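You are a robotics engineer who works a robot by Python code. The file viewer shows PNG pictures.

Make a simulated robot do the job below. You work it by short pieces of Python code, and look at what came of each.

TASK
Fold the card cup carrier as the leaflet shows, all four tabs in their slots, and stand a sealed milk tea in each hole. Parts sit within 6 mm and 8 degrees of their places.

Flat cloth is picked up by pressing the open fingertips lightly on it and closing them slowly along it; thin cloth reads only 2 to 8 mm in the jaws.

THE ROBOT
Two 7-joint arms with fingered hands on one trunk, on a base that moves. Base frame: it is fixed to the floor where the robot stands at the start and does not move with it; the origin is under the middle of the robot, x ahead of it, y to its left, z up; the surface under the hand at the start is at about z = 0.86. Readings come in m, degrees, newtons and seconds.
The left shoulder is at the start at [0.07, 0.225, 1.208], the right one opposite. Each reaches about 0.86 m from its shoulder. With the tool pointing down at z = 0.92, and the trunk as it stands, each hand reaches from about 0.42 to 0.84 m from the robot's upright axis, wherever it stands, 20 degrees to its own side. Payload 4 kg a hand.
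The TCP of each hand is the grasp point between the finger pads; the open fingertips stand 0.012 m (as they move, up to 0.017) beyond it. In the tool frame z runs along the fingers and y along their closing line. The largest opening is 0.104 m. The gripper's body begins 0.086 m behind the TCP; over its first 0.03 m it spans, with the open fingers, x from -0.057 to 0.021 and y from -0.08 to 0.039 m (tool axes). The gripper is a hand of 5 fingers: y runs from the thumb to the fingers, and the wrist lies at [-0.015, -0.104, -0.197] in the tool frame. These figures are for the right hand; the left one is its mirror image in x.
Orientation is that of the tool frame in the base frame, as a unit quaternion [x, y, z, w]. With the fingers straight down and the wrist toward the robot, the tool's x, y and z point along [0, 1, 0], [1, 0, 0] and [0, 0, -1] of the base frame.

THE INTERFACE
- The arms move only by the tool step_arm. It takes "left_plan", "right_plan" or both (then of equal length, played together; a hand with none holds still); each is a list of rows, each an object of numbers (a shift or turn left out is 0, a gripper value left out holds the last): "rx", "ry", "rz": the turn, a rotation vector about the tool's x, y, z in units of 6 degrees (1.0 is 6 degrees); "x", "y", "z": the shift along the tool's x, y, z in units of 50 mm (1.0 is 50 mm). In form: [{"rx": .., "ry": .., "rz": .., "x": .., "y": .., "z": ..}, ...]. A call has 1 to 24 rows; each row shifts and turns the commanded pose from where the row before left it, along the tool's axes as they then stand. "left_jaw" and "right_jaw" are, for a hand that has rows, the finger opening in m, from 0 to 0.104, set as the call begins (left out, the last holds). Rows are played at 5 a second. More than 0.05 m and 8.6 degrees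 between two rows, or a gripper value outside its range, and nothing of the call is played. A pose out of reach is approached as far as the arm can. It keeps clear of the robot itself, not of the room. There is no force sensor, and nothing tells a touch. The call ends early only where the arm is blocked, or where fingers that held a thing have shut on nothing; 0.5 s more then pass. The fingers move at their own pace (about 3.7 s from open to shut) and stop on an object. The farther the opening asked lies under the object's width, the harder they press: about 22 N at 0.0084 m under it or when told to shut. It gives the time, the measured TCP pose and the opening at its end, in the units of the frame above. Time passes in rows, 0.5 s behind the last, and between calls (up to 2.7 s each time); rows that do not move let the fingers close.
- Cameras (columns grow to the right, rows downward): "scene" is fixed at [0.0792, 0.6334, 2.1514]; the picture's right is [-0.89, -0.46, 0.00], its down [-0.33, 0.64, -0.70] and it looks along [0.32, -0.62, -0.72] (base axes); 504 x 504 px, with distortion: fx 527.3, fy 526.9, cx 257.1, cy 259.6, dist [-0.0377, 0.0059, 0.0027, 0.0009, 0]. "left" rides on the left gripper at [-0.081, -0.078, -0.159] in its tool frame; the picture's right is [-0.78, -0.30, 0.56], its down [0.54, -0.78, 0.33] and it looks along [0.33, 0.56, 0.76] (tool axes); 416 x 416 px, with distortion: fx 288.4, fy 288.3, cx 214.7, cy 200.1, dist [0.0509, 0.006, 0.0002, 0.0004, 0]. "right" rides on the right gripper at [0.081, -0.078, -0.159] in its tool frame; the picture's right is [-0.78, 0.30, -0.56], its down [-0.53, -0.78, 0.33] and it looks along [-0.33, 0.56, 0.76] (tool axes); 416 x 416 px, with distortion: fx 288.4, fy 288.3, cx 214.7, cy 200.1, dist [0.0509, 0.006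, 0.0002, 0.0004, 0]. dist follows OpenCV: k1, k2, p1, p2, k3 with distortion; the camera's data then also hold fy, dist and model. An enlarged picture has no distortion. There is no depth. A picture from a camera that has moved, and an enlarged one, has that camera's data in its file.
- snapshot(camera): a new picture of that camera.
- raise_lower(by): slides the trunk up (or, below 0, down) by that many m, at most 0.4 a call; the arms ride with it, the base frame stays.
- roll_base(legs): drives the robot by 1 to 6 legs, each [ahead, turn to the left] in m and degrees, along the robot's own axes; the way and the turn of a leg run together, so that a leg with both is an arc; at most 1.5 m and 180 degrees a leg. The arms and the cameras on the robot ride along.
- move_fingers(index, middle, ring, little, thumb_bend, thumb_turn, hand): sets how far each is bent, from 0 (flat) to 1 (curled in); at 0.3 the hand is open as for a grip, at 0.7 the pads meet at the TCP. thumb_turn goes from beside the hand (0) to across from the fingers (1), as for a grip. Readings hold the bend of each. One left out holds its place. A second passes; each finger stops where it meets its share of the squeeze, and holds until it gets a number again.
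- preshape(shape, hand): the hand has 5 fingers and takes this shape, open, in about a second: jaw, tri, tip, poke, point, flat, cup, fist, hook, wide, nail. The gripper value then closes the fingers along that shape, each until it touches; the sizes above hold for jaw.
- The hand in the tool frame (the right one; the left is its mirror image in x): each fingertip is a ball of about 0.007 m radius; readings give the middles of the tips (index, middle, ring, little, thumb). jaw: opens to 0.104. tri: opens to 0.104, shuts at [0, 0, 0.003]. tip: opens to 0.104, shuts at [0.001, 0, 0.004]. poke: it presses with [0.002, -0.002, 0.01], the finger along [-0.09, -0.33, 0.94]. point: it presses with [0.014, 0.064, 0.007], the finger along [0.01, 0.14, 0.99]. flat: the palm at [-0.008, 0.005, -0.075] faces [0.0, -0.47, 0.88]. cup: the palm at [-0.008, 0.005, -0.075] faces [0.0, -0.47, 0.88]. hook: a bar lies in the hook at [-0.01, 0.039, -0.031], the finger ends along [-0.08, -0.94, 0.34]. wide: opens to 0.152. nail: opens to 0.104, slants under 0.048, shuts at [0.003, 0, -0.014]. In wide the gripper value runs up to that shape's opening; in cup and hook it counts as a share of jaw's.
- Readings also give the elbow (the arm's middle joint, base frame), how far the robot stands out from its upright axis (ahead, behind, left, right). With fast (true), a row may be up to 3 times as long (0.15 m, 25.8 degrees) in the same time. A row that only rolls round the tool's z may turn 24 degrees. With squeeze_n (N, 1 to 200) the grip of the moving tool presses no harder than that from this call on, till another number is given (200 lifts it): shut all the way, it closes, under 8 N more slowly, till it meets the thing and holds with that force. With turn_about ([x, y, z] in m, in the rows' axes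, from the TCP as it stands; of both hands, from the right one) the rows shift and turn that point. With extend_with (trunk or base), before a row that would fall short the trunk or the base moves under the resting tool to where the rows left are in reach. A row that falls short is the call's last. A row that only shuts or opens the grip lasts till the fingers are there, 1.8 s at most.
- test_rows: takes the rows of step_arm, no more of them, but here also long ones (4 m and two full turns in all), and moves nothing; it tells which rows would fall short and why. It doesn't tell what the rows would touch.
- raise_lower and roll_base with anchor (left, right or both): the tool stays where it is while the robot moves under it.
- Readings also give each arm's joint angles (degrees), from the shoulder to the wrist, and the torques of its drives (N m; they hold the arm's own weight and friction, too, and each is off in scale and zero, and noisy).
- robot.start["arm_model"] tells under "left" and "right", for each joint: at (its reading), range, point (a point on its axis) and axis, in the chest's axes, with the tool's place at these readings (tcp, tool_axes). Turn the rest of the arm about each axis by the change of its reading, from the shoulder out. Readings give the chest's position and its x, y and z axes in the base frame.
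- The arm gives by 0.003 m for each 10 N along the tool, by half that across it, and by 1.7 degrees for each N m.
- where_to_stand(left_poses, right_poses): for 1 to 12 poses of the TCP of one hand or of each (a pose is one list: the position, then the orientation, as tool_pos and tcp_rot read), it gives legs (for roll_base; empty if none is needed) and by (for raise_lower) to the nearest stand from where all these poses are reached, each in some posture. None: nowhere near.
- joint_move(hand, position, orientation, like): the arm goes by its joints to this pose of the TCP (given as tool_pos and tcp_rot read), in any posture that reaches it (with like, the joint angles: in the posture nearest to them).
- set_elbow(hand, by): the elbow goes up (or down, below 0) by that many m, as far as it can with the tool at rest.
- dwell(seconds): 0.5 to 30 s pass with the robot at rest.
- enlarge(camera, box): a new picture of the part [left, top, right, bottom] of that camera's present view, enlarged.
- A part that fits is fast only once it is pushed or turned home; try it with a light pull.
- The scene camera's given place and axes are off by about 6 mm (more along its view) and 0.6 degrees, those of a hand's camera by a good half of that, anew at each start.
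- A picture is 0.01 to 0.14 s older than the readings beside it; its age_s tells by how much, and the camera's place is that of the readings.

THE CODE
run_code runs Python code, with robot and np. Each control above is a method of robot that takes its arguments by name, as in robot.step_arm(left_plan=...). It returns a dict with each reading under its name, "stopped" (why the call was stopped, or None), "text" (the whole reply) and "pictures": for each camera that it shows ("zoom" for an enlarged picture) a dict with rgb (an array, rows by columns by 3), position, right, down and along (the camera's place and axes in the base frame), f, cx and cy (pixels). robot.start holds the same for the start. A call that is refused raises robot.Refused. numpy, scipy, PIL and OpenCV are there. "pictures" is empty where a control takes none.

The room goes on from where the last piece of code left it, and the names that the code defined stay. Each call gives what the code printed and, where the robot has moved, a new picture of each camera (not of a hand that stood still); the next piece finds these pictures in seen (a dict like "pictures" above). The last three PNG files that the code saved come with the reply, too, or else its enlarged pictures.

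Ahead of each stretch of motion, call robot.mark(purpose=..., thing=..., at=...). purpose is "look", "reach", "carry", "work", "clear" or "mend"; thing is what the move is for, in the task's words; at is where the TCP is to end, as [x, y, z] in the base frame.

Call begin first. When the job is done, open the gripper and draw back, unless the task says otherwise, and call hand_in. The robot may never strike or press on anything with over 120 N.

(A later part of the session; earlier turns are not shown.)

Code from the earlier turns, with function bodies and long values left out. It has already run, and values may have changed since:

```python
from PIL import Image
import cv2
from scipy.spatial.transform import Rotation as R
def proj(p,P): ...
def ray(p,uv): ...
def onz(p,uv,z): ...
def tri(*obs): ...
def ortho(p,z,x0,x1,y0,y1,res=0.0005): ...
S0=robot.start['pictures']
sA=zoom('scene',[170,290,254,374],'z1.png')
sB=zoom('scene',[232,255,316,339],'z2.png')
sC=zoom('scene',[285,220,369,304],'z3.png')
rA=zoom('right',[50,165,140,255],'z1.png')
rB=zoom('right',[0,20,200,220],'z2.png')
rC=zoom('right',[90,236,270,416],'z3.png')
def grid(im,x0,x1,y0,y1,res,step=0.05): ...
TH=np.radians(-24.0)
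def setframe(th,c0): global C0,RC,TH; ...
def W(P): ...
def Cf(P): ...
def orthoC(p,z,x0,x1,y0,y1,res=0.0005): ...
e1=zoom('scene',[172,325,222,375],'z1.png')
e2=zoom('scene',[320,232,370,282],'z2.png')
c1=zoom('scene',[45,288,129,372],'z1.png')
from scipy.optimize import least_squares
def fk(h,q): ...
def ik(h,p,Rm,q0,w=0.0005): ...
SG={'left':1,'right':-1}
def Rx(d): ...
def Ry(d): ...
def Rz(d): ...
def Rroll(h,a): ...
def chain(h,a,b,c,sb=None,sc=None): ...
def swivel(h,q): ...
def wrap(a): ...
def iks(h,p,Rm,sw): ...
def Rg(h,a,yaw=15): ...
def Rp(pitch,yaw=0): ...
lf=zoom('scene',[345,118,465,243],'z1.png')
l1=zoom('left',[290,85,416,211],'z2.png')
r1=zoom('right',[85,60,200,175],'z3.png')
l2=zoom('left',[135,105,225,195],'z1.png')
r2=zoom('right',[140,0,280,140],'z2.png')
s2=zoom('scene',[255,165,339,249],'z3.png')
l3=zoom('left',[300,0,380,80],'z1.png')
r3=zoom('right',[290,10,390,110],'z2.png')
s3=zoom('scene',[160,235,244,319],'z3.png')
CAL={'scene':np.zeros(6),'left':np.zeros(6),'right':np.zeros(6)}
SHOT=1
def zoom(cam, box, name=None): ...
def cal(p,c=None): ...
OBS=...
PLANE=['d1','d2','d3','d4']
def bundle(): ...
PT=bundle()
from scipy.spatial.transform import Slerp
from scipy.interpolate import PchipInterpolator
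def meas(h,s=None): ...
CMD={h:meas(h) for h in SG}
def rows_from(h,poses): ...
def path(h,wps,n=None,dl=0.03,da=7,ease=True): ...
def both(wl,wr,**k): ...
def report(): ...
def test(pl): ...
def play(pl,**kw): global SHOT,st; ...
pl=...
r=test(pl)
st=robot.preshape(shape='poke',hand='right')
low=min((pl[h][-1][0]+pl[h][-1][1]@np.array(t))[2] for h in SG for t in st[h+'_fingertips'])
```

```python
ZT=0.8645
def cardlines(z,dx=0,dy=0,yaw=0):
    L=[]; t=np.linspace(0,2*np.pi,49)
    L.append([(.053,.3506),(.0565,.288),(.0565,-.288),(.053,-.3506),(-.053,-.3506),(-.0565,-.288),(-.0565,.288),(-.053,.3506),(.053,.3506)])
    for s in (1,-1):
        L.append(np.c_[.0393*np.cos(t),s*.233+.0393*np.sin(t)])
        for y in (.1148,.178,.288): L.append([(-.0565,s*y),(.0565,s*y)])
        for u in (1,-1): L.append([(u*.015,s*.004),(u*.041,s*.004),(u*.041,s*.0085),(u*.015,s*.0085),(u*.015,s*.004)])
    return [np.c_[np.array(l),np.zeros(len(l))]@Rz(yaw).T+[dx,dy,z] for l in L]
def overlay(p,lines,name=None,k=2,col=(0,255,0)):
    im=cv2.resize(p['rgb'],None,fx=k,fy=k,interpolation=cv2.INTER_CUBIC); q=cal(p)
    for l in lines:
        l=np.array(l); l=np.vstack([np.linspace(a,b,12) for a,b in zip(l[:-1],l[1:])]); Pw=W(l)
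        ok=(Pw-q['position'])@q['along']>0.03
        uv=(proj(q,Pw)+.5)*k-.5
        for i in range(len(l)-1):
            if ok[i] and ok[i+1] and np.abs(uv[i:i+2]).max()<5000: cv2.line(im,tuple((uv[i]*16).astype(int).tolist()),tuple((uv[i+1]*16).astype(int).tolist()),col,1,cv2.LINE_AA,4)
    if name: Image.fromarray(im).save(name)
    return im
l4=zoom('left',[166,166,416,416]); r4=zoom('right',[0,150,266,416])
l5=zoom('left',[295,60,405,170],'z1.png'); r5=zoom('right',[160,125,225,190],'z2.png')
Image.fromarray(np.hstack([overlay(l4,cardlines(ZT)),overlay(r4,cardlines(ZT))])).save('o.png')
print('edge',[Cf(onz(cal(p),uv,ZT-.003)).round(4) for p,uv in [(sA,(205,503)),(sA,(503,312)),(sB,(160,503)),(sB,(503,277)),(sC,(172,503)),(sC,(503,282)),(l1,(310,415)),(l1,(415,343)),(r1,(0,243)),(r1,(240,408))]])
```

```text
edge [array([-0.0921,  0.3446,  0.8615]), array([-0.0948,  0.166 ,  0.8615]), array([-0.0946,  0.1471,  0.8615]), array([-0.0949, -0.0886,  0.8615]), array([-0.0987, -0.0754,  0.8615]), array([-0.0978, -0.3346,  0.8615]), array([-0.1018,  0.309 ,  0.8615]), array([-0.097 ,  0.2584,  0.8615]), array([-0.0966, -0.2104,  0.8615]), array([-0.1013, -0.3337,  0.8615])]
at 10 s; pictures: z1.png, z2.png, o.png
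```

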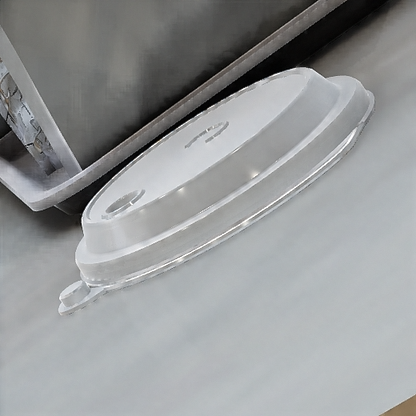

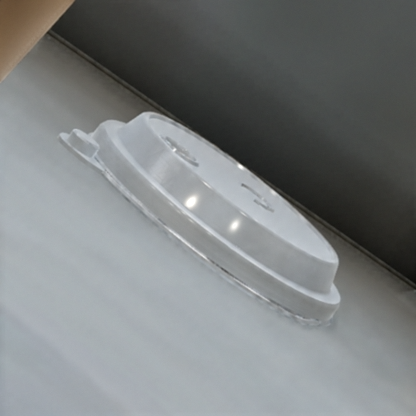

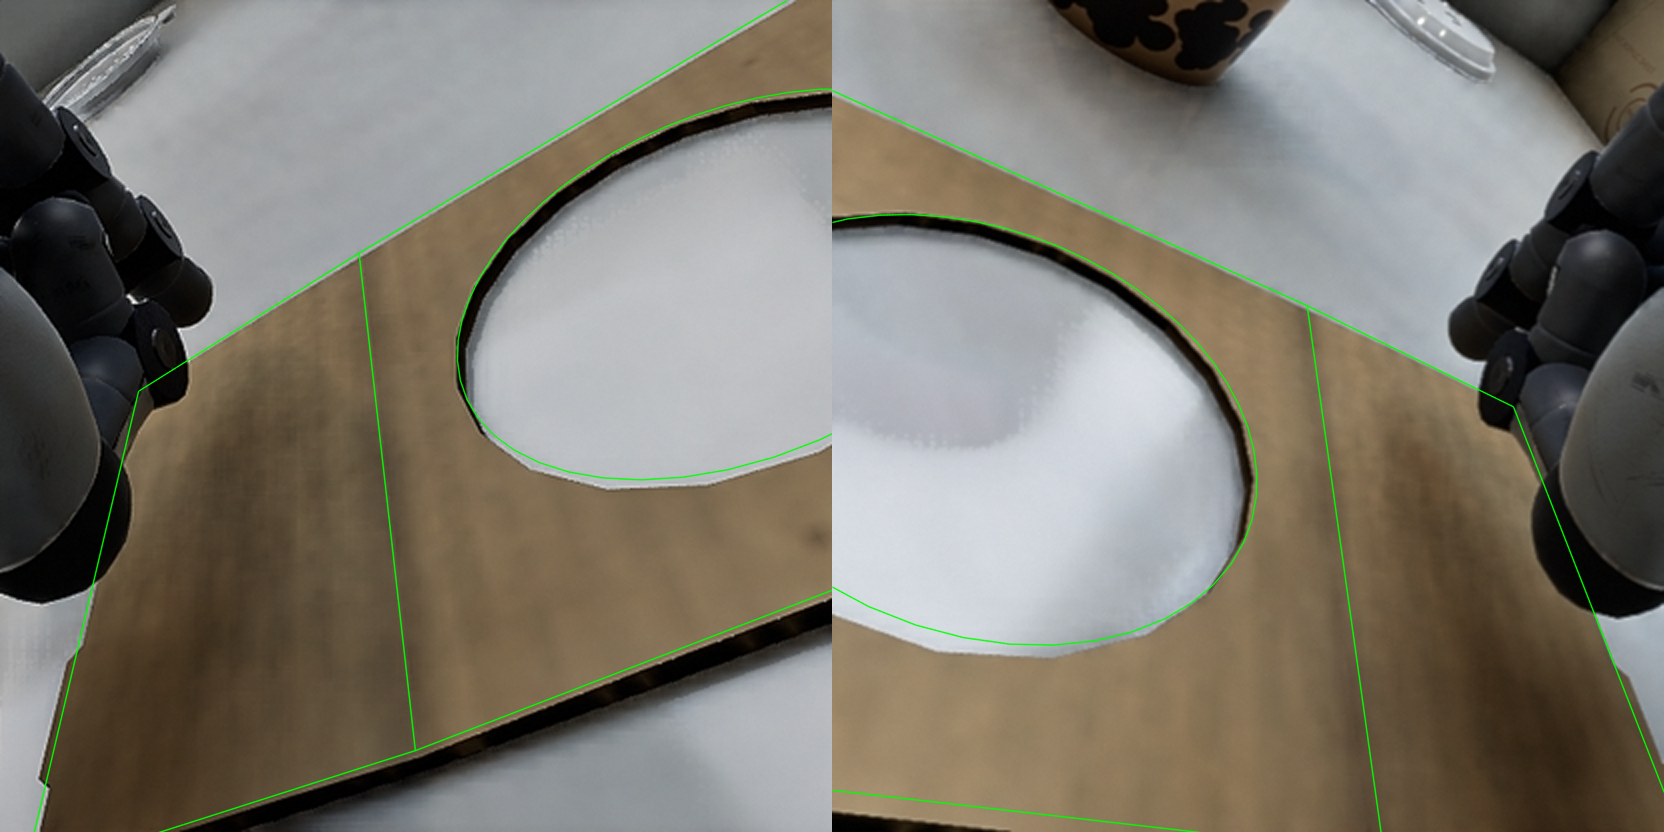

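```python
def sync(h,g=0.7):
    p,Q=meas(h); p0,Q0=CMD[h]
    CMD[h]=(p0+g*(p-p0),R.from_rotvec(g*R.from_matrix(Q@Q0.T).as_rotvec()).as_matrix()@Q0)
for h in SG: sync(h,0.85)
robot.mark(purpose='work',thing='card cup carrier',at=list(W([-0.043,-0.312,0.87])))
pl=both([([0.028,0.315,0.8700],Rp(50))],[([0.028,-0.312,0.8700],Rp(50,-10))],dl=0.006)
keep=dict(CMD)
for h in SG: CMD[h]=pl[h][-1]
p2=both([([-0.043,0.315,0.8700],Rp(50))],[([-0.043,-0.312,0.8700],Rp(50,-10))],dl=0.008)
CMD.update(keep)
play({h:pl[h]+p2[h] for h in SG}); report()
```

```text
left pos [-0.0422  0.3133  0.8706] err mm [ 0.8 -1.7  0.6] rot err [ 0.  -0.3  0.3] gap 0.0 
   q [29.5, 38.3, -47.4, 91.5, -26.2, -38.9, 78.3] tq [8.41, 7.43, 4.13, 4.12, -0.55, 0.0, 0.03] 
   bend [0.71, 0.93, 0.95, 0.96, 1.0, 1.0] tips [-0.0024, 0.0001, 0.0031] [-0.0062, -0.0029, -0.0409]
right pos [-0.044  -0.3126  0.8723] err mm [-1.  -0.6  2.3] rot err [-0.1 -0.4 -0.1] gap 0.0002 
   q [16.8, 26.5, -5.4, 82.6, -0.1, -22.8, 27.7] tq [15.3, 5.8, 3.24, 5.58, -0.26, 1.06, 0.02] 
   bend [0.71, 0.93, 0.95, 0.96, 1.0, 1.0] tips [0.0028, 0.0009, 0.0037] [0.005, -0.0038, -0.0409]
t 13.4 stopped None chest [-0.7259  0.0912  1.2074]
at 13 s; pictures: scene, right, left
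```

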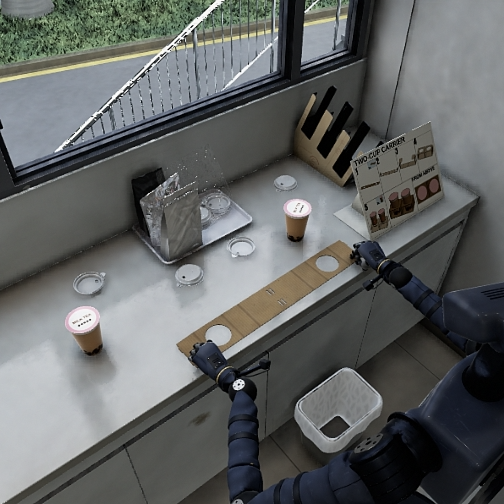

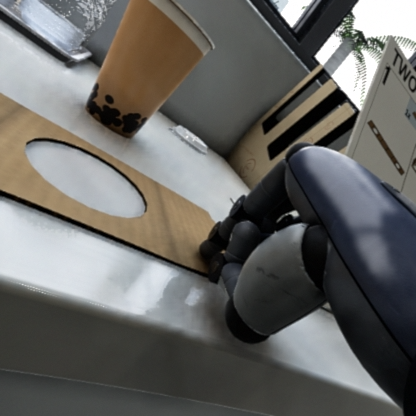

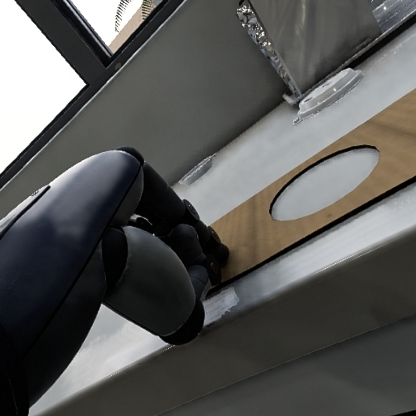

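```python
l6=zoom('left',[180,210,270,300]); r6=zoom('right',[160,205,250,295])
Image.fromarray(np.hstack([np.clip(cv2.resize(p['rgb'],None,fx=2,fy=2).astype(float)*1.8,0,255).astype(np.uint8) for p in (l6,r6)])).save('z1.png')
l7=zoom('left',[180,100,416,336]); r7=zoom('right',[0,80,236,316])
Image.fromarray(np.hstack([overlay(l7,cardlines(.864)),overlay(r7,cardlines(.864))])).save('o.png')
s4=zoom('scene',[170,200,380,410]); overlay(s4,cardlines(.8645),'z2.png');
```

```text
at 13 s; pictures: z1.png, o.png, z2.png
```

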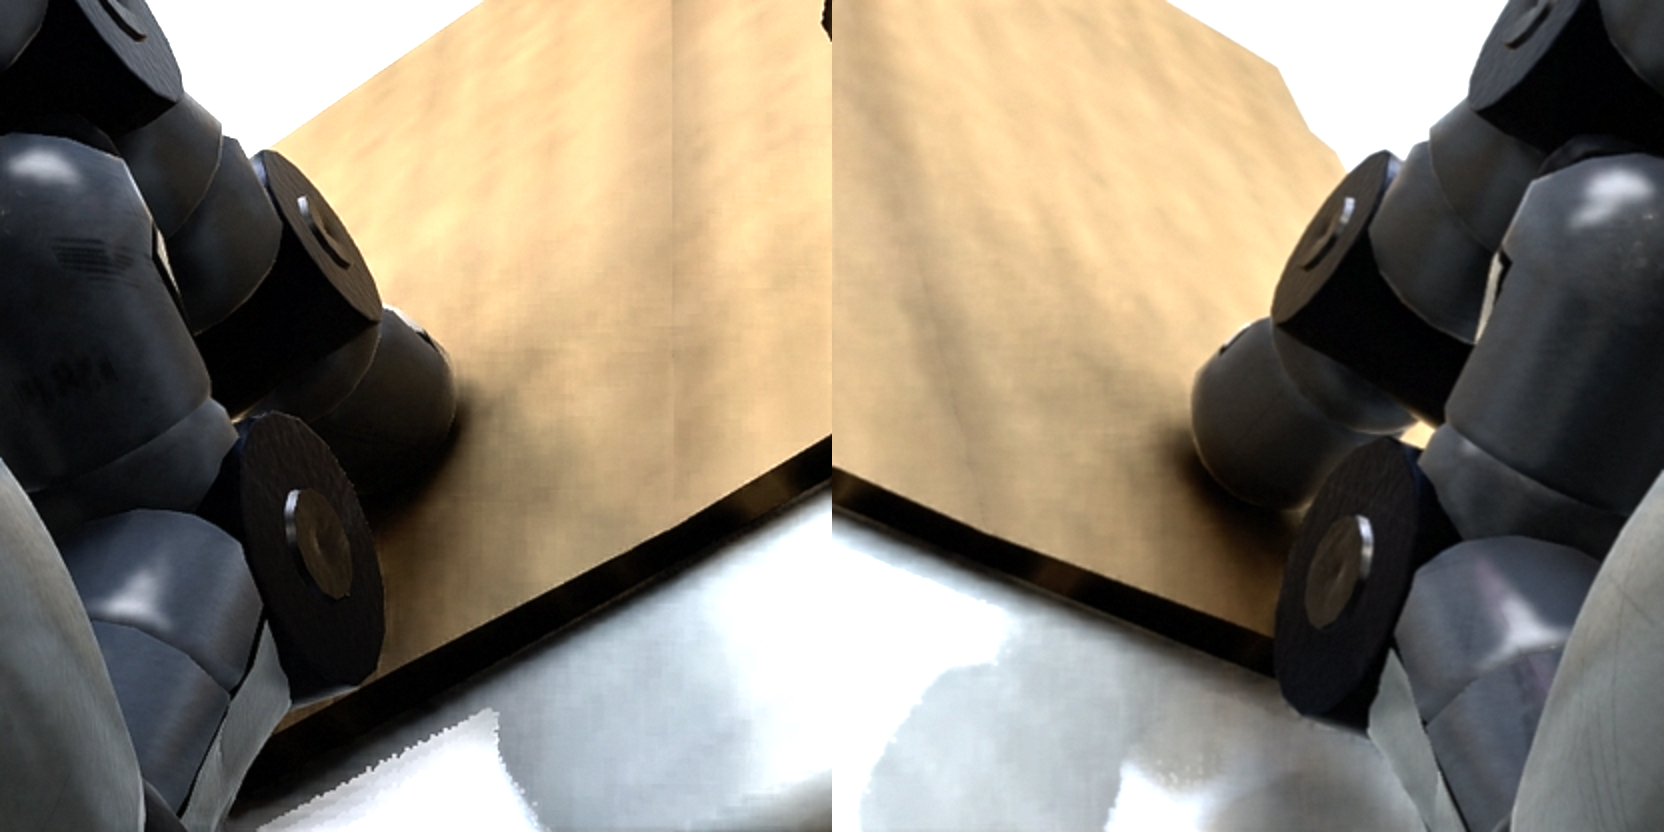

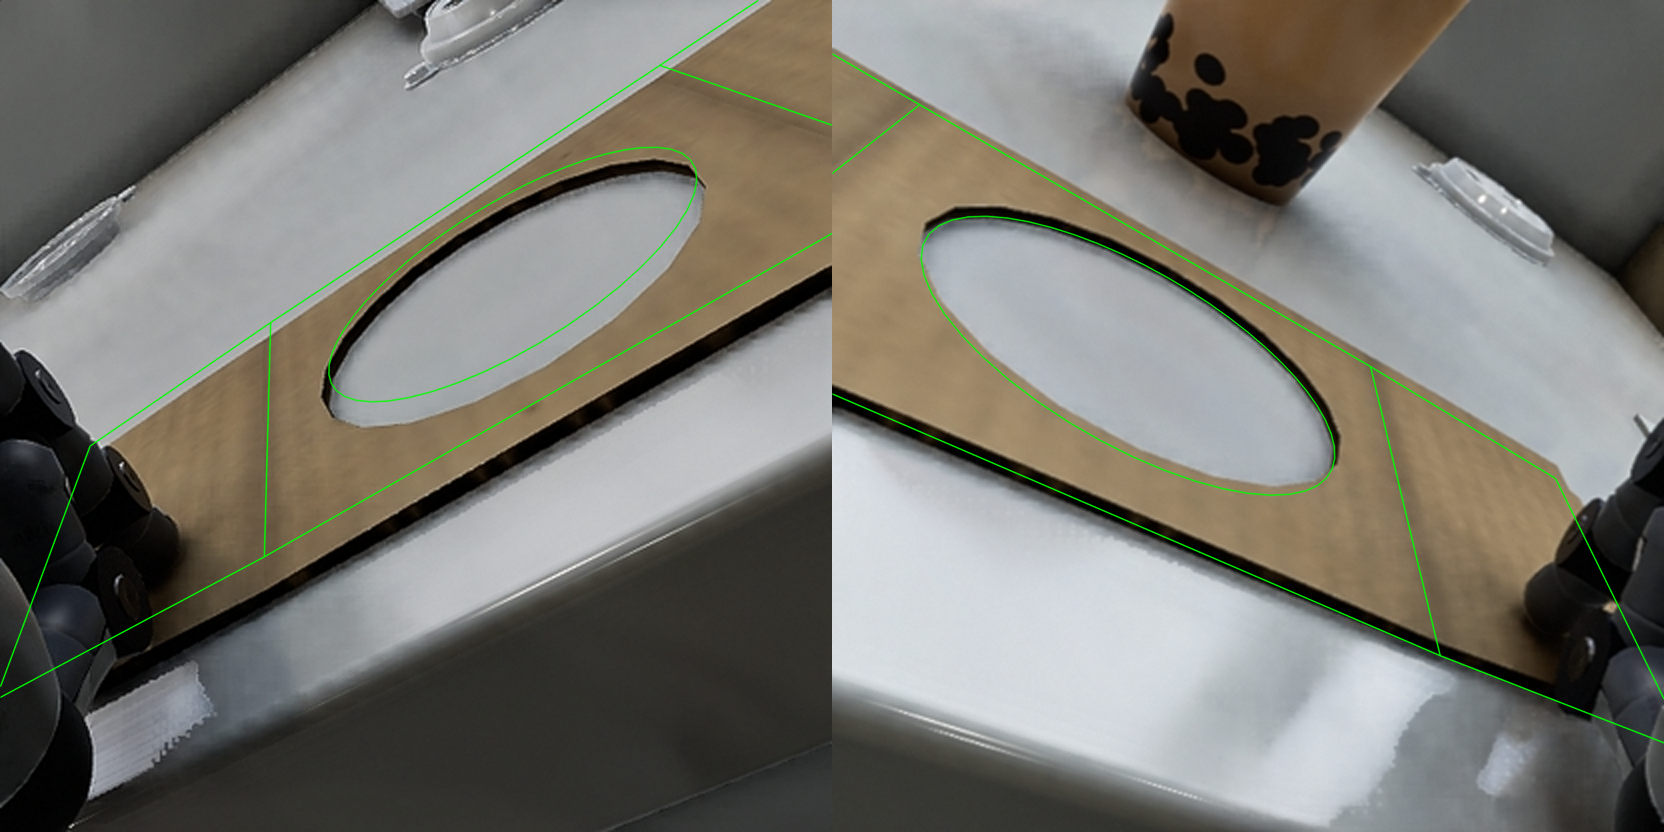

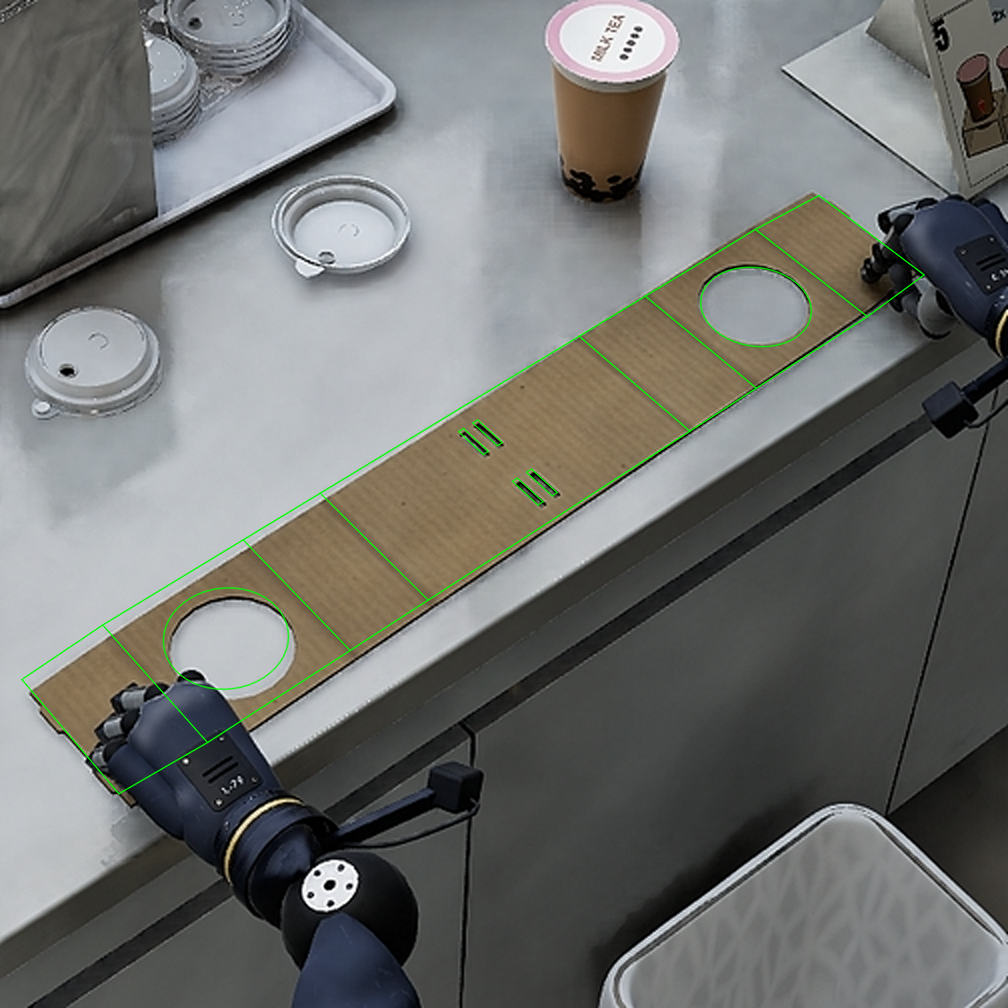

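```python
def seq(*parts):
    keep=dict(CMD); out={}
    for fn in parts:
        pl=fn()
        for h in pl: out.setdefault(h,[]).extend(pl[h]); CMD[h]=pl[h][-1]
    CMD.update(keep); return out
sync('right',0.7)
robot.mark(purpose='mend',thing='card cup carrier',at=list(W([-0.043,-0.312,0.868])))
QL,QR=Rp(50),Rp(50,-10)
pl=seq(lambda:both([([-0.036,.315,.879],QL),([0.01,.315,.88],QL),([0.018,.315,.875],QL)],[([-0.036,-.312,.879],QR),([0.022,-.312,.88],QR),([0.03,-.312,.875],QR)],dl=0.012),
       lambda:both([([0.018,.315,.8672],QL)],[([0.03,-.312,.8672],QR)],dl=0.004),
       lambda:both([([-0.002,.315,.8672],QL)],[([0.006,-.312,.8672],QR)],dl=0.007))
play(pl); report()
s4=zoom('scene',[170,200,380,410]); overlay(s4,cardlines(.8645),'z2.png');
```

```text
left pos [-0.001   0.313   0.8695] err mm [ 1.  -2.   2.3] rot err [-0.  -0.4  0.3] gap 0.0 
   q [34.7, 33.8, -47.8, 81.3, -25.5, -34.1, 77.3] tq [8.53, 6.19, 3.3, 3.68, -0.17, 0.1, 0.05] 
   bend [0.7, 0.93, 0.95, 0.96, 1.0, 1.0] tips [-0.0017, 0.0014, 0.0045] [-0.0062, -0.0029, -0.0409]
right pos [ 0.0095 -0.3116  0.8701] err mm [3.5 0.4 2.9] rot err [-0.1 -0.1 -0.3] gap 0.0002 
   q [27.4, 23.9, -9.0, 68.5, 0.5, -19.0, 25.4] tq [14.07, 4.85, 1.65, 3.95, -0.02, 0.05, -0.06] 
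   bend [0.7, 0.93, 0.95, 0.96, 1.0, 1.0] tips [0.0025, 0.0008, 0.0028] [0.005, -0.0038, -0.0409]
t 17.0 stopped None chest [-0.727   0.0914  1.2087]
at 17 s; pictures: scene, right, left, z2.png
```

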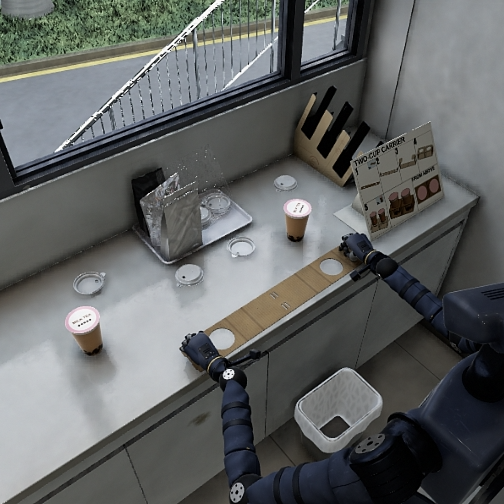

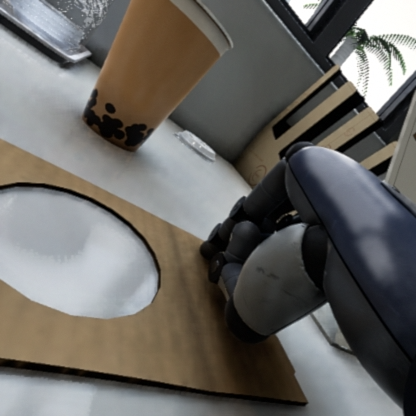

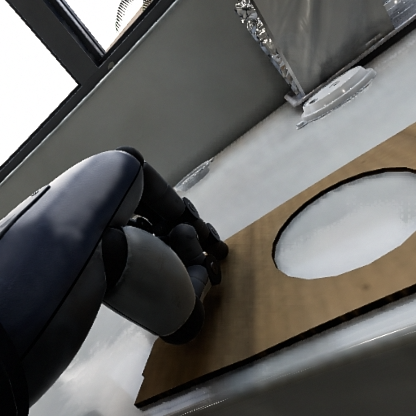

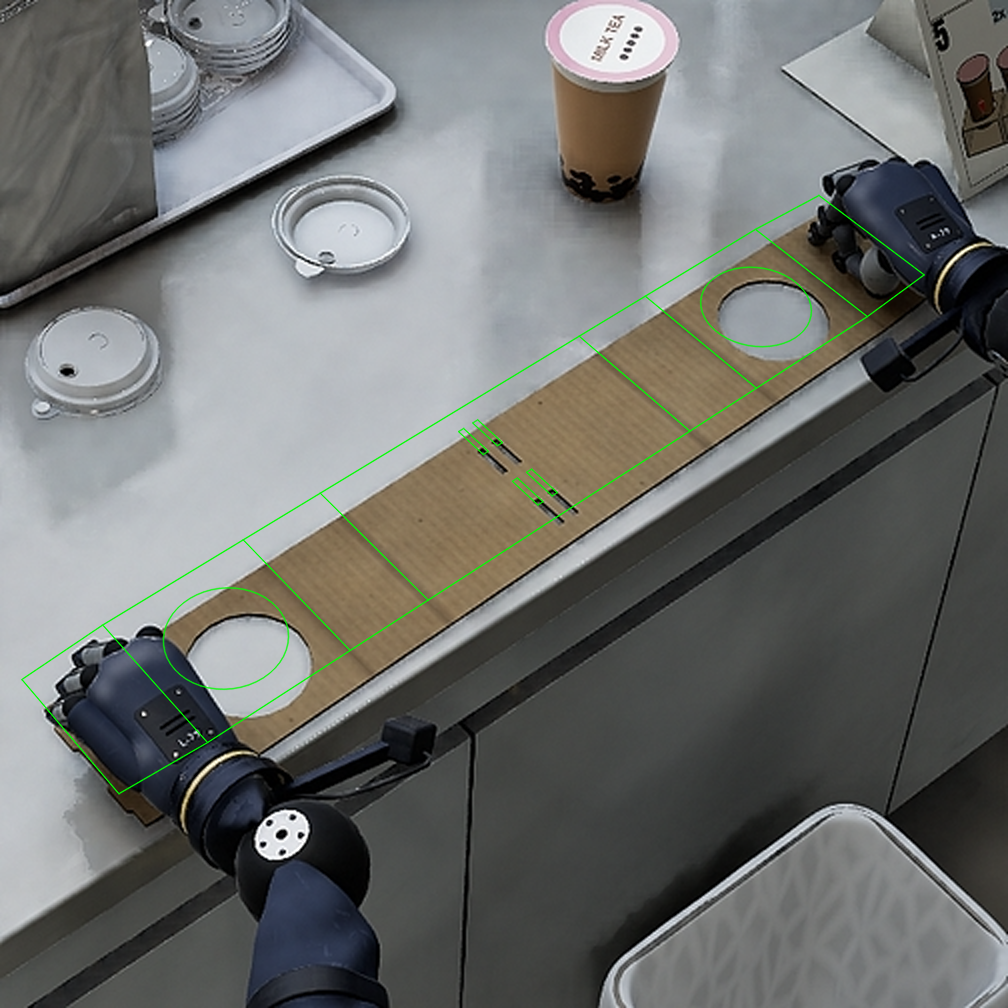

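```python
robot.mark(purpose='work',thing='card cup carrier',at=list(W([-0.045,-0.312,0.868])))
play(both([([-0.043,.315,.8672],QL)],[([-0.045,-.312,.8672],QR)],dl=0.009)); report()
def top(z=.8645,box=(-0.16,0.07,-0.4,0.4),name='o.png',step=.05):
    o=None
    for y in (.27,-.27,.09,-.09):
        u,v=proj(cal(dict(S0['scene'],cam='scene')),W([(box[0]+box[1])/2,y,z]))
        p=zoom('scene',[u-55,v-55,u+55,v+55]); q=orthoC(cal(p),z,*box)
        if o is None: o=q
        m=cv2.erode((q.sum(-1)>0).astype(np.uint8),np.ones((2,2)))>0; o[m]=q[m]
    Image.fromarray(grid(o,*box,0.0005,step)).save(name)
top()
l7=zoom('left',[130,130,416,416]); r7=zoom('right',[0,100,316,416])
Image.fromarray(np.hstack([overlay(l7,cardlines(.8625,-.07)),overlay(r7,cardlines(.8625,-.07))])).save('z1.png')
```

```text
left pos [-0.0399  0.3132  0.8706] err mm [ 3.1 -1.8  3.4] rot err [-0.  -0.4  0.3] gap 0.0 
   q [29.8, 37.9, -47.6, 90.8, -26.7, -38.7, 78.7] tq [7.54, 7.39, 2.86, 3.29, 0.13, -0.07, -0.07] 
   bend [0.71, 0.93, 0.95, 0.96, 1.0, 1.0] tips [-0.002, -0.0011, 0.0024] [-0.0062, -0.0029, -0.0409]
right pos [-0.0433 -0.3127  0.8697] err mm [ 1.7 -0.7  2.5] rot err [-0.2  0.  -0.2] gap 0.0002 
   q [16.8, 26.3, -5.2, 82.4, 0.6, -23.0, 26.6] tq [12.08, 5.56, 2.01, 4.22, -0.03, 0.09, -0.07] 
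   bend [0.71, 0.93, 0.95, 0.96, 1.0, 1.0] tips [0.0014, -0.0009, 0.0028] [0.005, -0.0038, -0.0409]
t 18.9 stopped None chest [-0.727   0.0914  1.2088]
at 19 s; pictures: scene, right, left, o.png, z1.png
```

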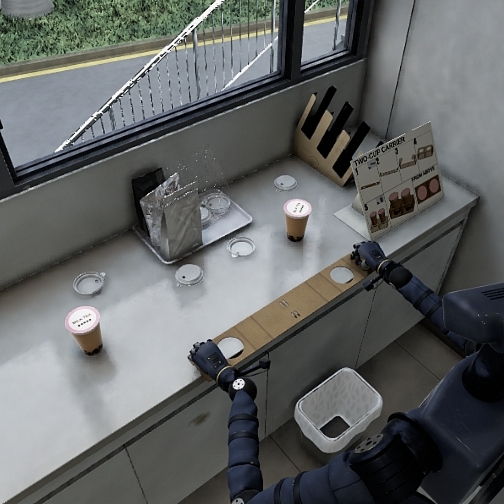

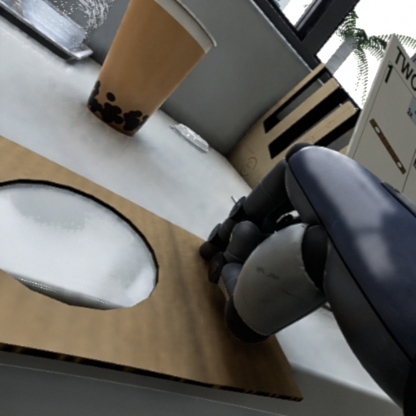

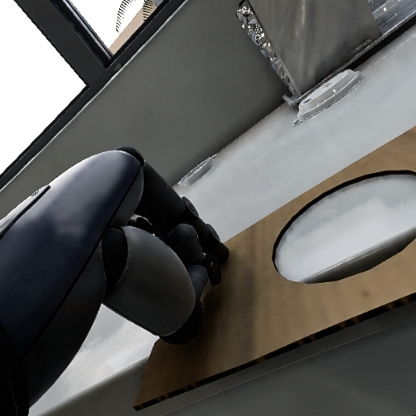

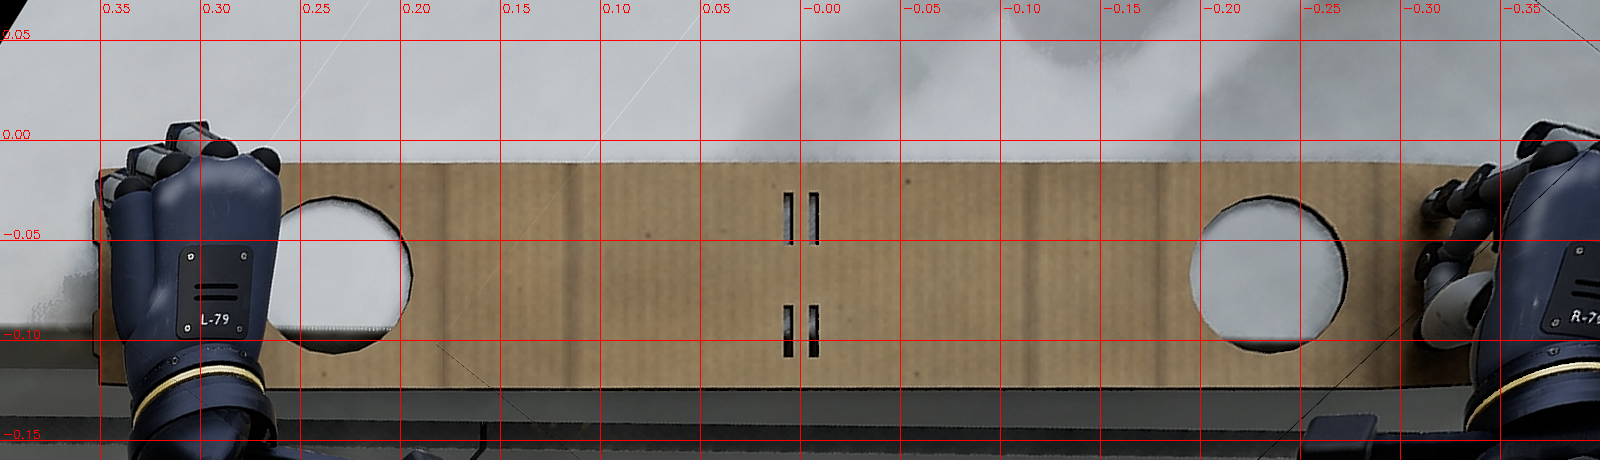

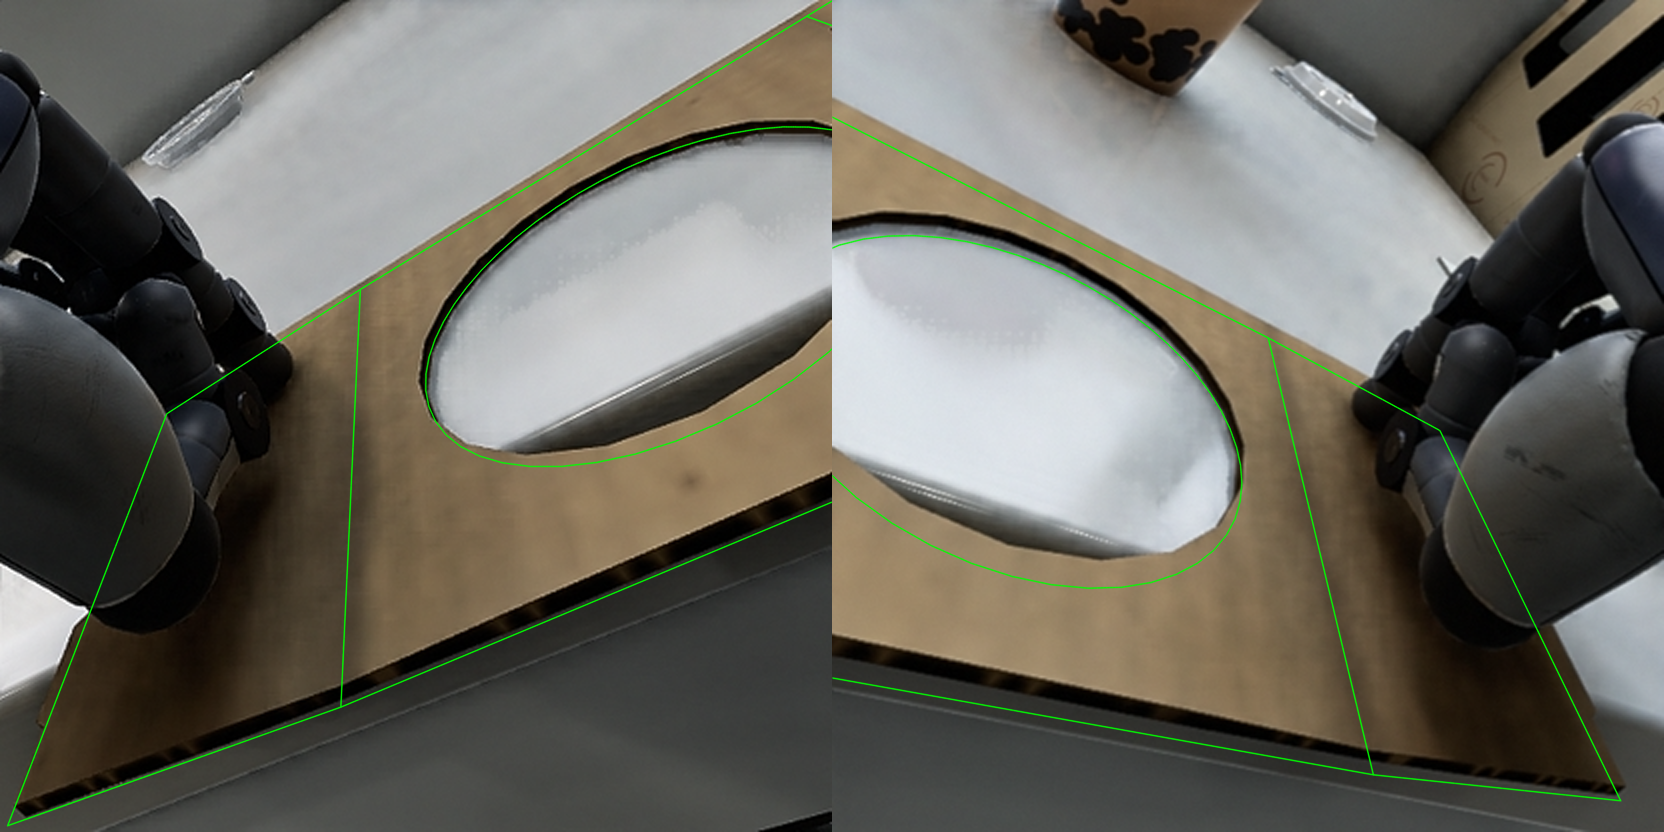

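```python
play(both([([-0.0475,.315,.8672],QL)],[([-0.0555,-.312,.8672],QR)],dl=0.005))
robot.mark(purpose='reach',thing='end panels of the card cup carrier',at=list(W([-0.12,-0.335,0.862])))
pl=seq(lambda:both([([-0.0475,.315,.88],QL)],[([-0.0555,-.312,.88],QR)],dl=0.008),
       lambda:both([([-0.08,.315,.905],QL),([-0.165,.32,.915],QL)],[([-0.085,-.312,.905],QR),([-0.165,-.32,.915],QR)],dl=0.028))
play(pl); report(); top()
def chest():
    A=np.array(st['chest axes']); return np.array(st['chest position']),A
def tochest(p,Q):
    c,A=chest(); return A@(W(p)-c),A@RC@Q
def fromchest(p):
    c,A=chest(); return Cf(np.asarray(p)@A+c)
for h in SG:
    q0=np.array(st[h+'_joint angles']); print(h,fromchest(fk(h,q0)[0]),swivel(h,q0))
    for lead,yaw in ((20,15),(25,20)):
      for sw in (20,35): print(lead,yaw,sw,iks(h,*tochest([-.12,SG[h]*.335,.862],Rg(h,lead,yaw)),sw)[0].round(0))
    q1=iks(h,*tochest([-.175,SG[h]*.335,.865],Rg(h,25,20)),30)[0]
    for u in np.linspace(0,1,7):
        P,Q,pts=fk(h,q0+u*(q1-q0)); print('  ',fromchest(P).round(3),'cam',fromchest(P+Q@[-SG[h]*.081,-.078,-.159]).round(3))
```

```text
left pos [-0.1642  0.3177  0.9146] err mm [ 0.8 -2.3 -0.4] rot err [-0.  -0.2  0.4] gap 0.0 
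   q [15.8, 52.4, -44.6, 121.0, -26.4, -53.7, 79.7] tq [7.16, 8.95, 4.74, 4.28, -1.05, 0.14, 0.01] 
   bend [0.71, 0.93, 0.95, 0.96, 1.0, 1.0] tips [-0.0018, 0.0007, 0.0032] [-0.0062, -0.0029, -0.0409]
right pos [-0.1628 -0.3188  0.9153] err mm [2.2 1.2 0.3] rot err [-0.2  0.2 -0.3] gap 0.0002 
   q [-5.6, 34.1, 5.4, 111.6, 4.2, -33.0, 31.1] tq [9.14, 7.2, 3.51, 4.85, -0.27, 0.95, -0.02] 
   bend [0.71, 0.93, 0.95, 0.96, 1.0, 1.0] tips [0.0032, -0.0004, 0.0033] [0.005, -0.0038, -0.0409]
t 21.8 stopped None chest [-0.7261  0.0918  1.2074]
left [-0.165   0.3174  0.9132] 66.89274218490213
20 15 20 [  9.  13. -25.  99. 145.  68.  38.]
20 15 35 [ 16.  23. -37.  99. 151.  74.  49.]
25 20 20 [ 11.  12. -29.  95. 137.  72.  44.]
25 20 35 [ 18.  20. -41.  95. 144.  79.  53.]
   [-0.165  0.317  0.913] cam [-0.327  0.235  0.984]
   [-0.208  0.192  0.884] cam [-0.356  0.212  1.009]
   [-0.243  0.109  0.947] cam [-0.364  0.224  1.047]
   [-0.232  0.113  1.039] cam [-0.353  0.264  1.063]
   [-0.184  0.193  1.072] cam [-0.339  0.307  1.039]
   [-0.148  0.289  1.003] cam [-0.339  0.328  0.991]
   [-0.175  0.335  0.865] cam [-0.352  0.322  0.945]
right [-0.1634 -0.3194  0.9156] 41.62440921940552
20 15 20 [  5.  16.   1.  96. 165.  49.  14.]
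20 15 35 [  6.  27.  -9.  96. 165.  52.  28.]
25 20 20 [  6.  16.  -3.  93. 151.  49.  24.]
25 20 35 [  8.  26. -14.  93. 153.  54.  37.]
   [-0.163 -0.319  0.916] cam [-0.308 -0.211  0.987]
   [-0.152 -0.237  0.943] cam [-0.325 -0.195  1.024]
   [-0.152 -0.205  0.997] cam [-0.338 -0.211  1.055]
   [-0.154 -0.227  1.037] cam [-0.346 -0.247  1.064]
   [-0.154 -0.282  1.03 ] cam [-0.348 -0.288  1.045]
   [-0.158 -0.33   0.967] cam [-0.349 -0.316  1.002]
   [-0.175 -0.335  0.864] cam [-0.352 -0.322  0.944]
at 22 s; pictures: scene, right, left, o.png
```

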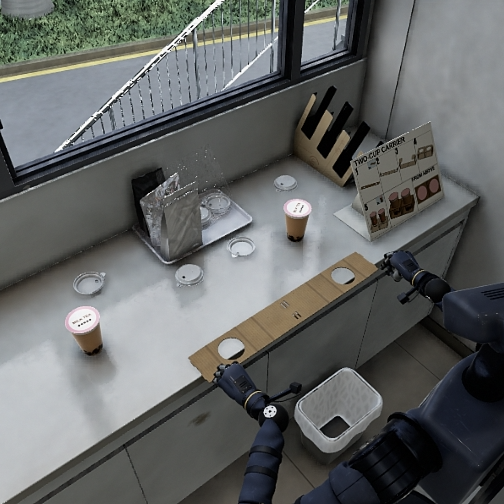

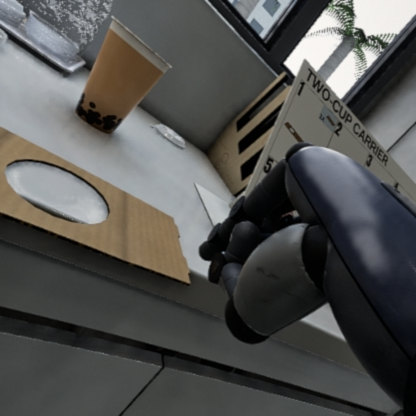

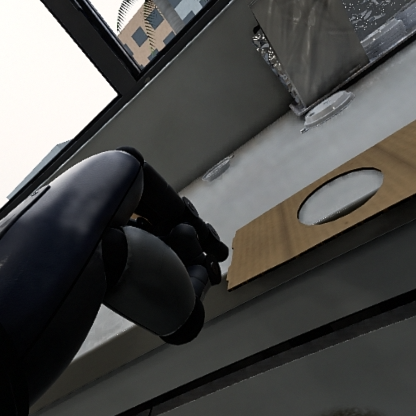

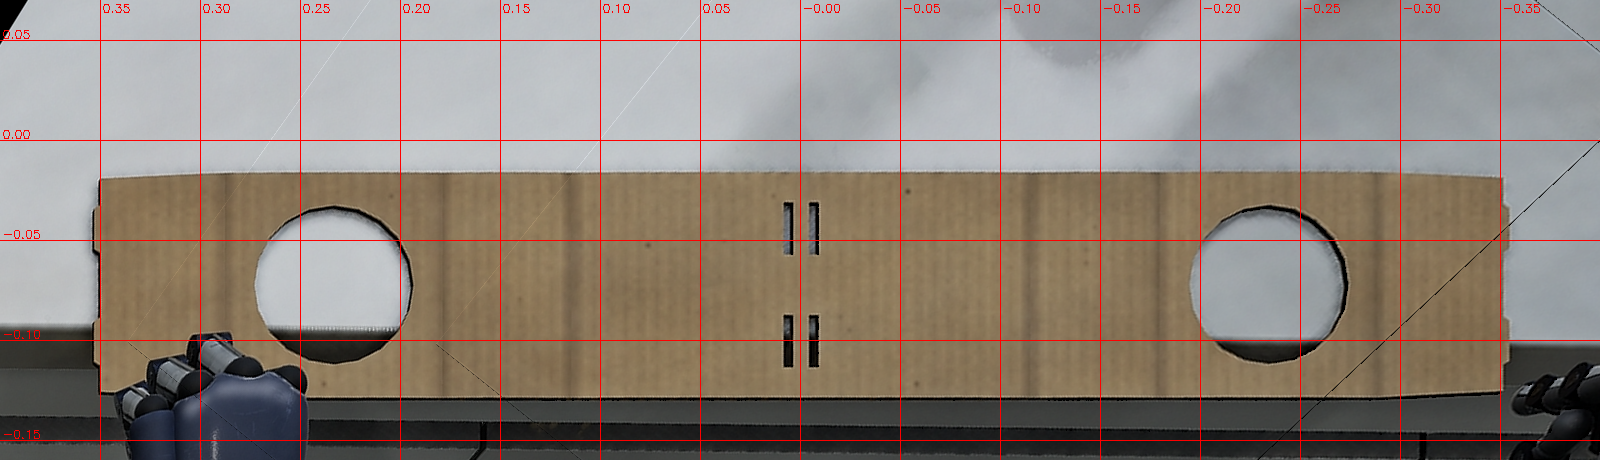

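```python
def wristpath(h,keys,n):
    # keys: (tcp position, q5,q6,q7, swivel); gives tool poses
    q=np.array(st[h+'_joint angles'],float)
    K=np.array([np.r_[CMD[h][0],q[4:],swivel(h,q)]]+[np.r_[k[0],k[1:]] for k in keys]); f=PchipInterpolator(np.linspace(0,1,len(K)),K)
    out=[]; c,A=chest(); x=q[:4]
    for u in np.arange(1,n+1)/n:
        k=f(u); pc=tochest(k[:3],np.eye(3))[0]
        x=least_squares(lambda x:np.r_[(fk(h,np.r_[x,k[3:6]])[0]-pc)*100,(swivel(h,np.r_[x,k[3:6]])-k[6])*.1],x).x
        out.append((k[:3],R.from_matrix(RC.T@A.T@fk(h,np.r_[x,k[3:6]])[1]).as_matrix()))
    return out
for h in SG: sync(h,.7)
pl={'left':wristpath('left',[([-.17,.325,.97],-10,22,72,62)],10),'right':wristpath('right',[([-.17,-.325,.95],15,22,28,40)],10)}
for h in SG:
    print(pl[h][-1][1].round(2), max(np.linalg.norm([r['rx'],r['ry'],r['rz']])*6 for r in rows_from(h,pl[h])))
test(pl)
play(pl); report()
```

```text
[[ 0.61  0.48  0.63]
 [ 0.75 -0.12 -0.65]
 [-0.24  0.87 -0.43]] 4.99734928332199
[[-0.05  0.27  0.96]
 [ 0.97 -0.2   0.1 ]
 [ 0.22  0.94 -0.26]] 3.8568979617974826
every row is in reach
left fingertips at the last pose, as now bent (base frame): [[0.495, -0.009, 0.97], [0.487, 0.039, 0.985], [0.497, 0.054, 0.981], [0.504, 0.066, 0.98], [0.476, 0.027, 0.986]]
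right fingertips at the last pose, as now bent (base frame): [[0.243, -0.601, 0.95], [0.192, -0.597, 0.957], [0.177, -0.608, 0.952], [0.168, -0.617, 0.95], [0.202, -0.585, 0.959]]
left pos [-0.1697  0.3237  0.9694] err mm [ 0.3 -1.3 -0.6] rot err [-0.1 -0.  -0. ] gap 0.0 
   q [-3.4, 34.3, 1.5, 102.4, -48.1, 29.2, 101.5] tq [6.25, 9.95, 3.56, 5.5, 0.69, 0.07, 0.0] 
   bend [0.71, 0.93, 0.95, 0.96, 1.0, 1.0] tips [-0.0018, 0.0007, 0.0032] [-0.0062, -0.0029, -0.0409]
right pos [-0.1694 -0.3245  0.9491] err mm [ 0.6  0.5 -0.9] rot err [-0.2  0.3  0. ] gap 0.0002 
   q [-9.2, 25.6, 11.7, 95.1, 7.4, 21.7, 34.2] tq [6.84, 6.96, 3.09, 5.55, 0.07, 0.99, -0.04] 
   bend [0.71, 0.93, 0.95, 0.96, 1.0, 1.0] tips [0.0032, -0.0004, 0.0033] [0.005, -0.0038, -0.0409]
t 24.8 stopped None chest [-0.725   0.092   1.2094]
at 25 s; pictures: scene, right, left
```

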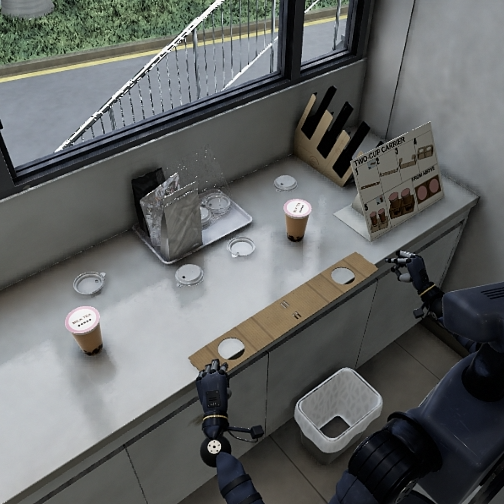

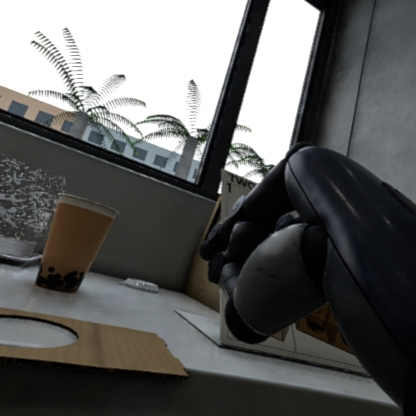

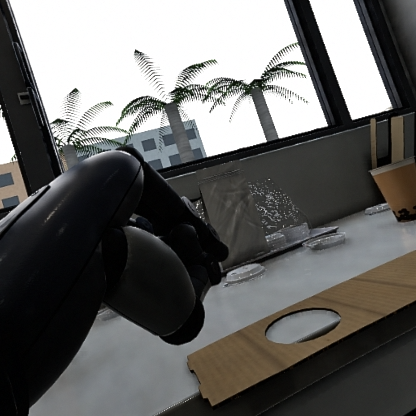

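```python
st=robot.preshape(shape='tip',hand='left'); st=robot.preshape(shape='tip',hand='right')
print(st['right_fingertips'])
ZM=0.8612
pl={}
for h in SG:
    s=SG[h]; pf=np.array([-.16,s*.333,ZM+.001]); Qf=Rg(h,22,18)
    q1=iks(h,*tochest(pf,Qf),35)[0]; q0=np.array(st[h+'_joint angles'])
    ps=wristpath(h,[([-.185,s*.33,.94],(q0[4]+q1[4])/2,42,(q0[6]+q1[6])/2,37),(pf,*q1[4:],35)],24)
    dR=R.from_matrix(Qf@ps[-1][1].T).as_rotvec()
    pl[h]=[(p,R.from_rotvec(dR*(i+1)/24).as_matrix()@Q) for i,(p,Q) in enumerate(ps)]
    print(h,q1.round(0),np.degrees(dR),max(np.linalg.norm([r['rx'],r['ry'],r['rz']])*6 for r in rows_from(h,pl[h])))
pl=both(pl['left'],pl['right'],da=8)
print(len(pl['left'])); r=test(pl)
if 'every row is in reach' in r: play(pl,left_jaw=0.036,right_jaw=0.036)
report()
```

```text
[[-0.0006, 0.0528, 0.0037], [-0.0091, -0.0037, -0.0473], [-0.025, -0.0067, -0.0562], [-0.0367, -0.0078, -0.0609], [0.0002, -0.0551, 0.0031]]
left [ 12.  24. -41. 104. 146.  80.  53.] [0.0307 0.0372 0.0664] 8.034472993652308
right [ -1.  26.  -8. 102. 158.  54.  33.] [-0.0121  0.0613 -0.0289] 6.729894630082059
26
every row is in reach
left fingertips at the last pose, as now bent (base frame): [[0.518, 0.017, 0.808], [0.46, -0.007, 0.856], [0.451, -0.022, 0.853], [0.443, -0.032, 0.85], [0.501, -0.023, 0.917]]
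right fingertips at the last pose, as now bent (base frame): [[0.237, -0.635, 0.808], [0.215, -0.577, 0.856], [0.219, -0.558, 0.853], [0.223, -0.547, 0.849], [0.255, -0.595, 0.917]]
left pos [-0.1578  0.3308  0.8613] err mm [ 2.2 -2.2 -0.9] rot err [-0.1  0.1 -0.3] gap 0.0355 
   q [4.5, 13.1, -27.8, 104.1, 138.7, 72.1, 41.9] tq [6.43, 1.13, 1.58, 6.38, -1.14, -0.4, -0.02] 
   bend [0.56, 0.93, 0.95, 0.96, 0.56, 1.0] tips [-0.0002, 0.0249, 0.0037] [0.0002, -0.0263, 0.0033]
right pos [-0.1588 -0.3333  0.8621] err mm [ 1.2 -0.3 -0.1] rot err [-0.   0.1 -0.1] gap 0.0339 
   q [-1.3, 13.6, 3.0, 102.8, 158.3, 49.2, 16.5] tq [8.89, 3.93, 1.34, 5.73, -0.45, -0.82, -0.06] 
   bend [0.55, 0.93, 0.95, 0.96, 0.56, 1.0] tips [0.0, 0.0253, 0.0038] [0.0004, -0.0258, 0.0021]
t 35.4 stopped None chest [-0.7259  0.0934  1.2073]
at 35 s; pictures: scene, right, left
```

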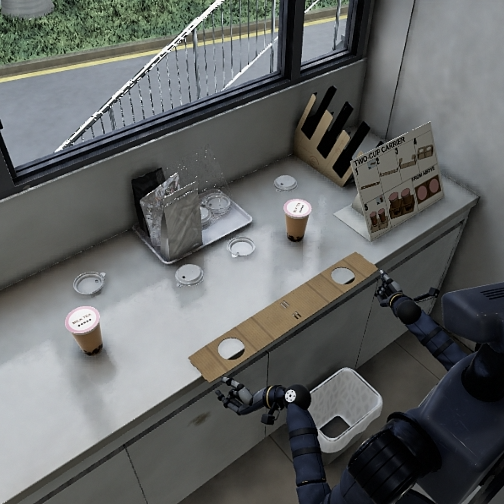

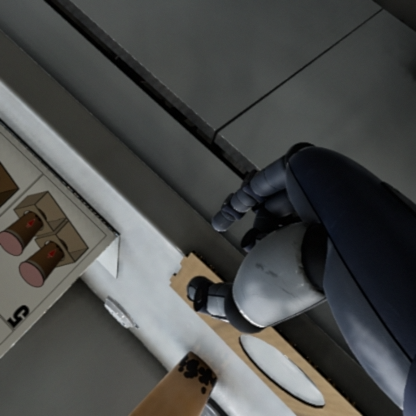

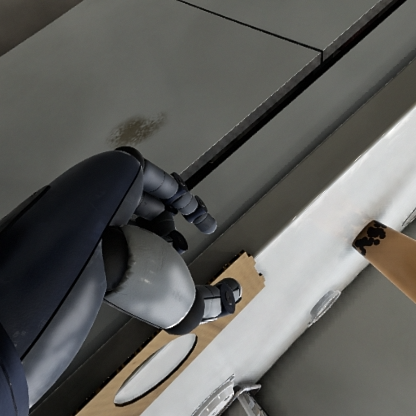

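```python
def side(ps,name,k=2,gain=1.0,lines=None):
    ims=[]
    for p in ps:
        q=dict(p,rgb=(255*(p['rgb']/255.)**(1/gain)).astype(np.uint8))
        im=overlay(q,lines or [],k=k); ims.append(im)
    H=max(i.shape[0] for i in ims)
    Image.fromarray(np.hstack([np.pad(i,((0,H-i.shape[0]),(0,0),(0,0))) for i in ims])).save(name)
def campose(cam):
    p=robot.snapshot(camera=cam)['pictures'][cam]; p['cam']=cam; p['shot']=SHOT; return p
def zat(cam,P,size,name=None):
    p=campose(cam); q=cal(p); u,v=proj(q,W(P)); d=(W(P)-q['position'])@q['along']; N=p['rgb'].shape[0]
    r=min(N/2,max(size/2*p['f']/d,12)); r=int(r)
    u=int(np.clip(u,r,N-r)); v=int(np.clip(v,r,N-r))
    return zoom(cam,[u-r,v-r,u+r,v+r],name)
l8=zoom('left',[150,180,290,320]); r8=zoom('right',[150,180,290,320])
side([l8,r8],'z1.png',gain=1.5,lines=cardlines(.8625,-.0725))
s5=zat('scene',[-.12,.33,.86],.2); s6=zat('scene',[-.12,-.33,.86],.2)
side([s5,s6],'z2.png',gain=1.5)
l9=zoom('left',[195,360,251,416]); r9=zoom('right',[92,282,152,342]); side([l9,r9],'z3.png')
```

```text
at 35 s; pictures: z1.png, z3.png
```

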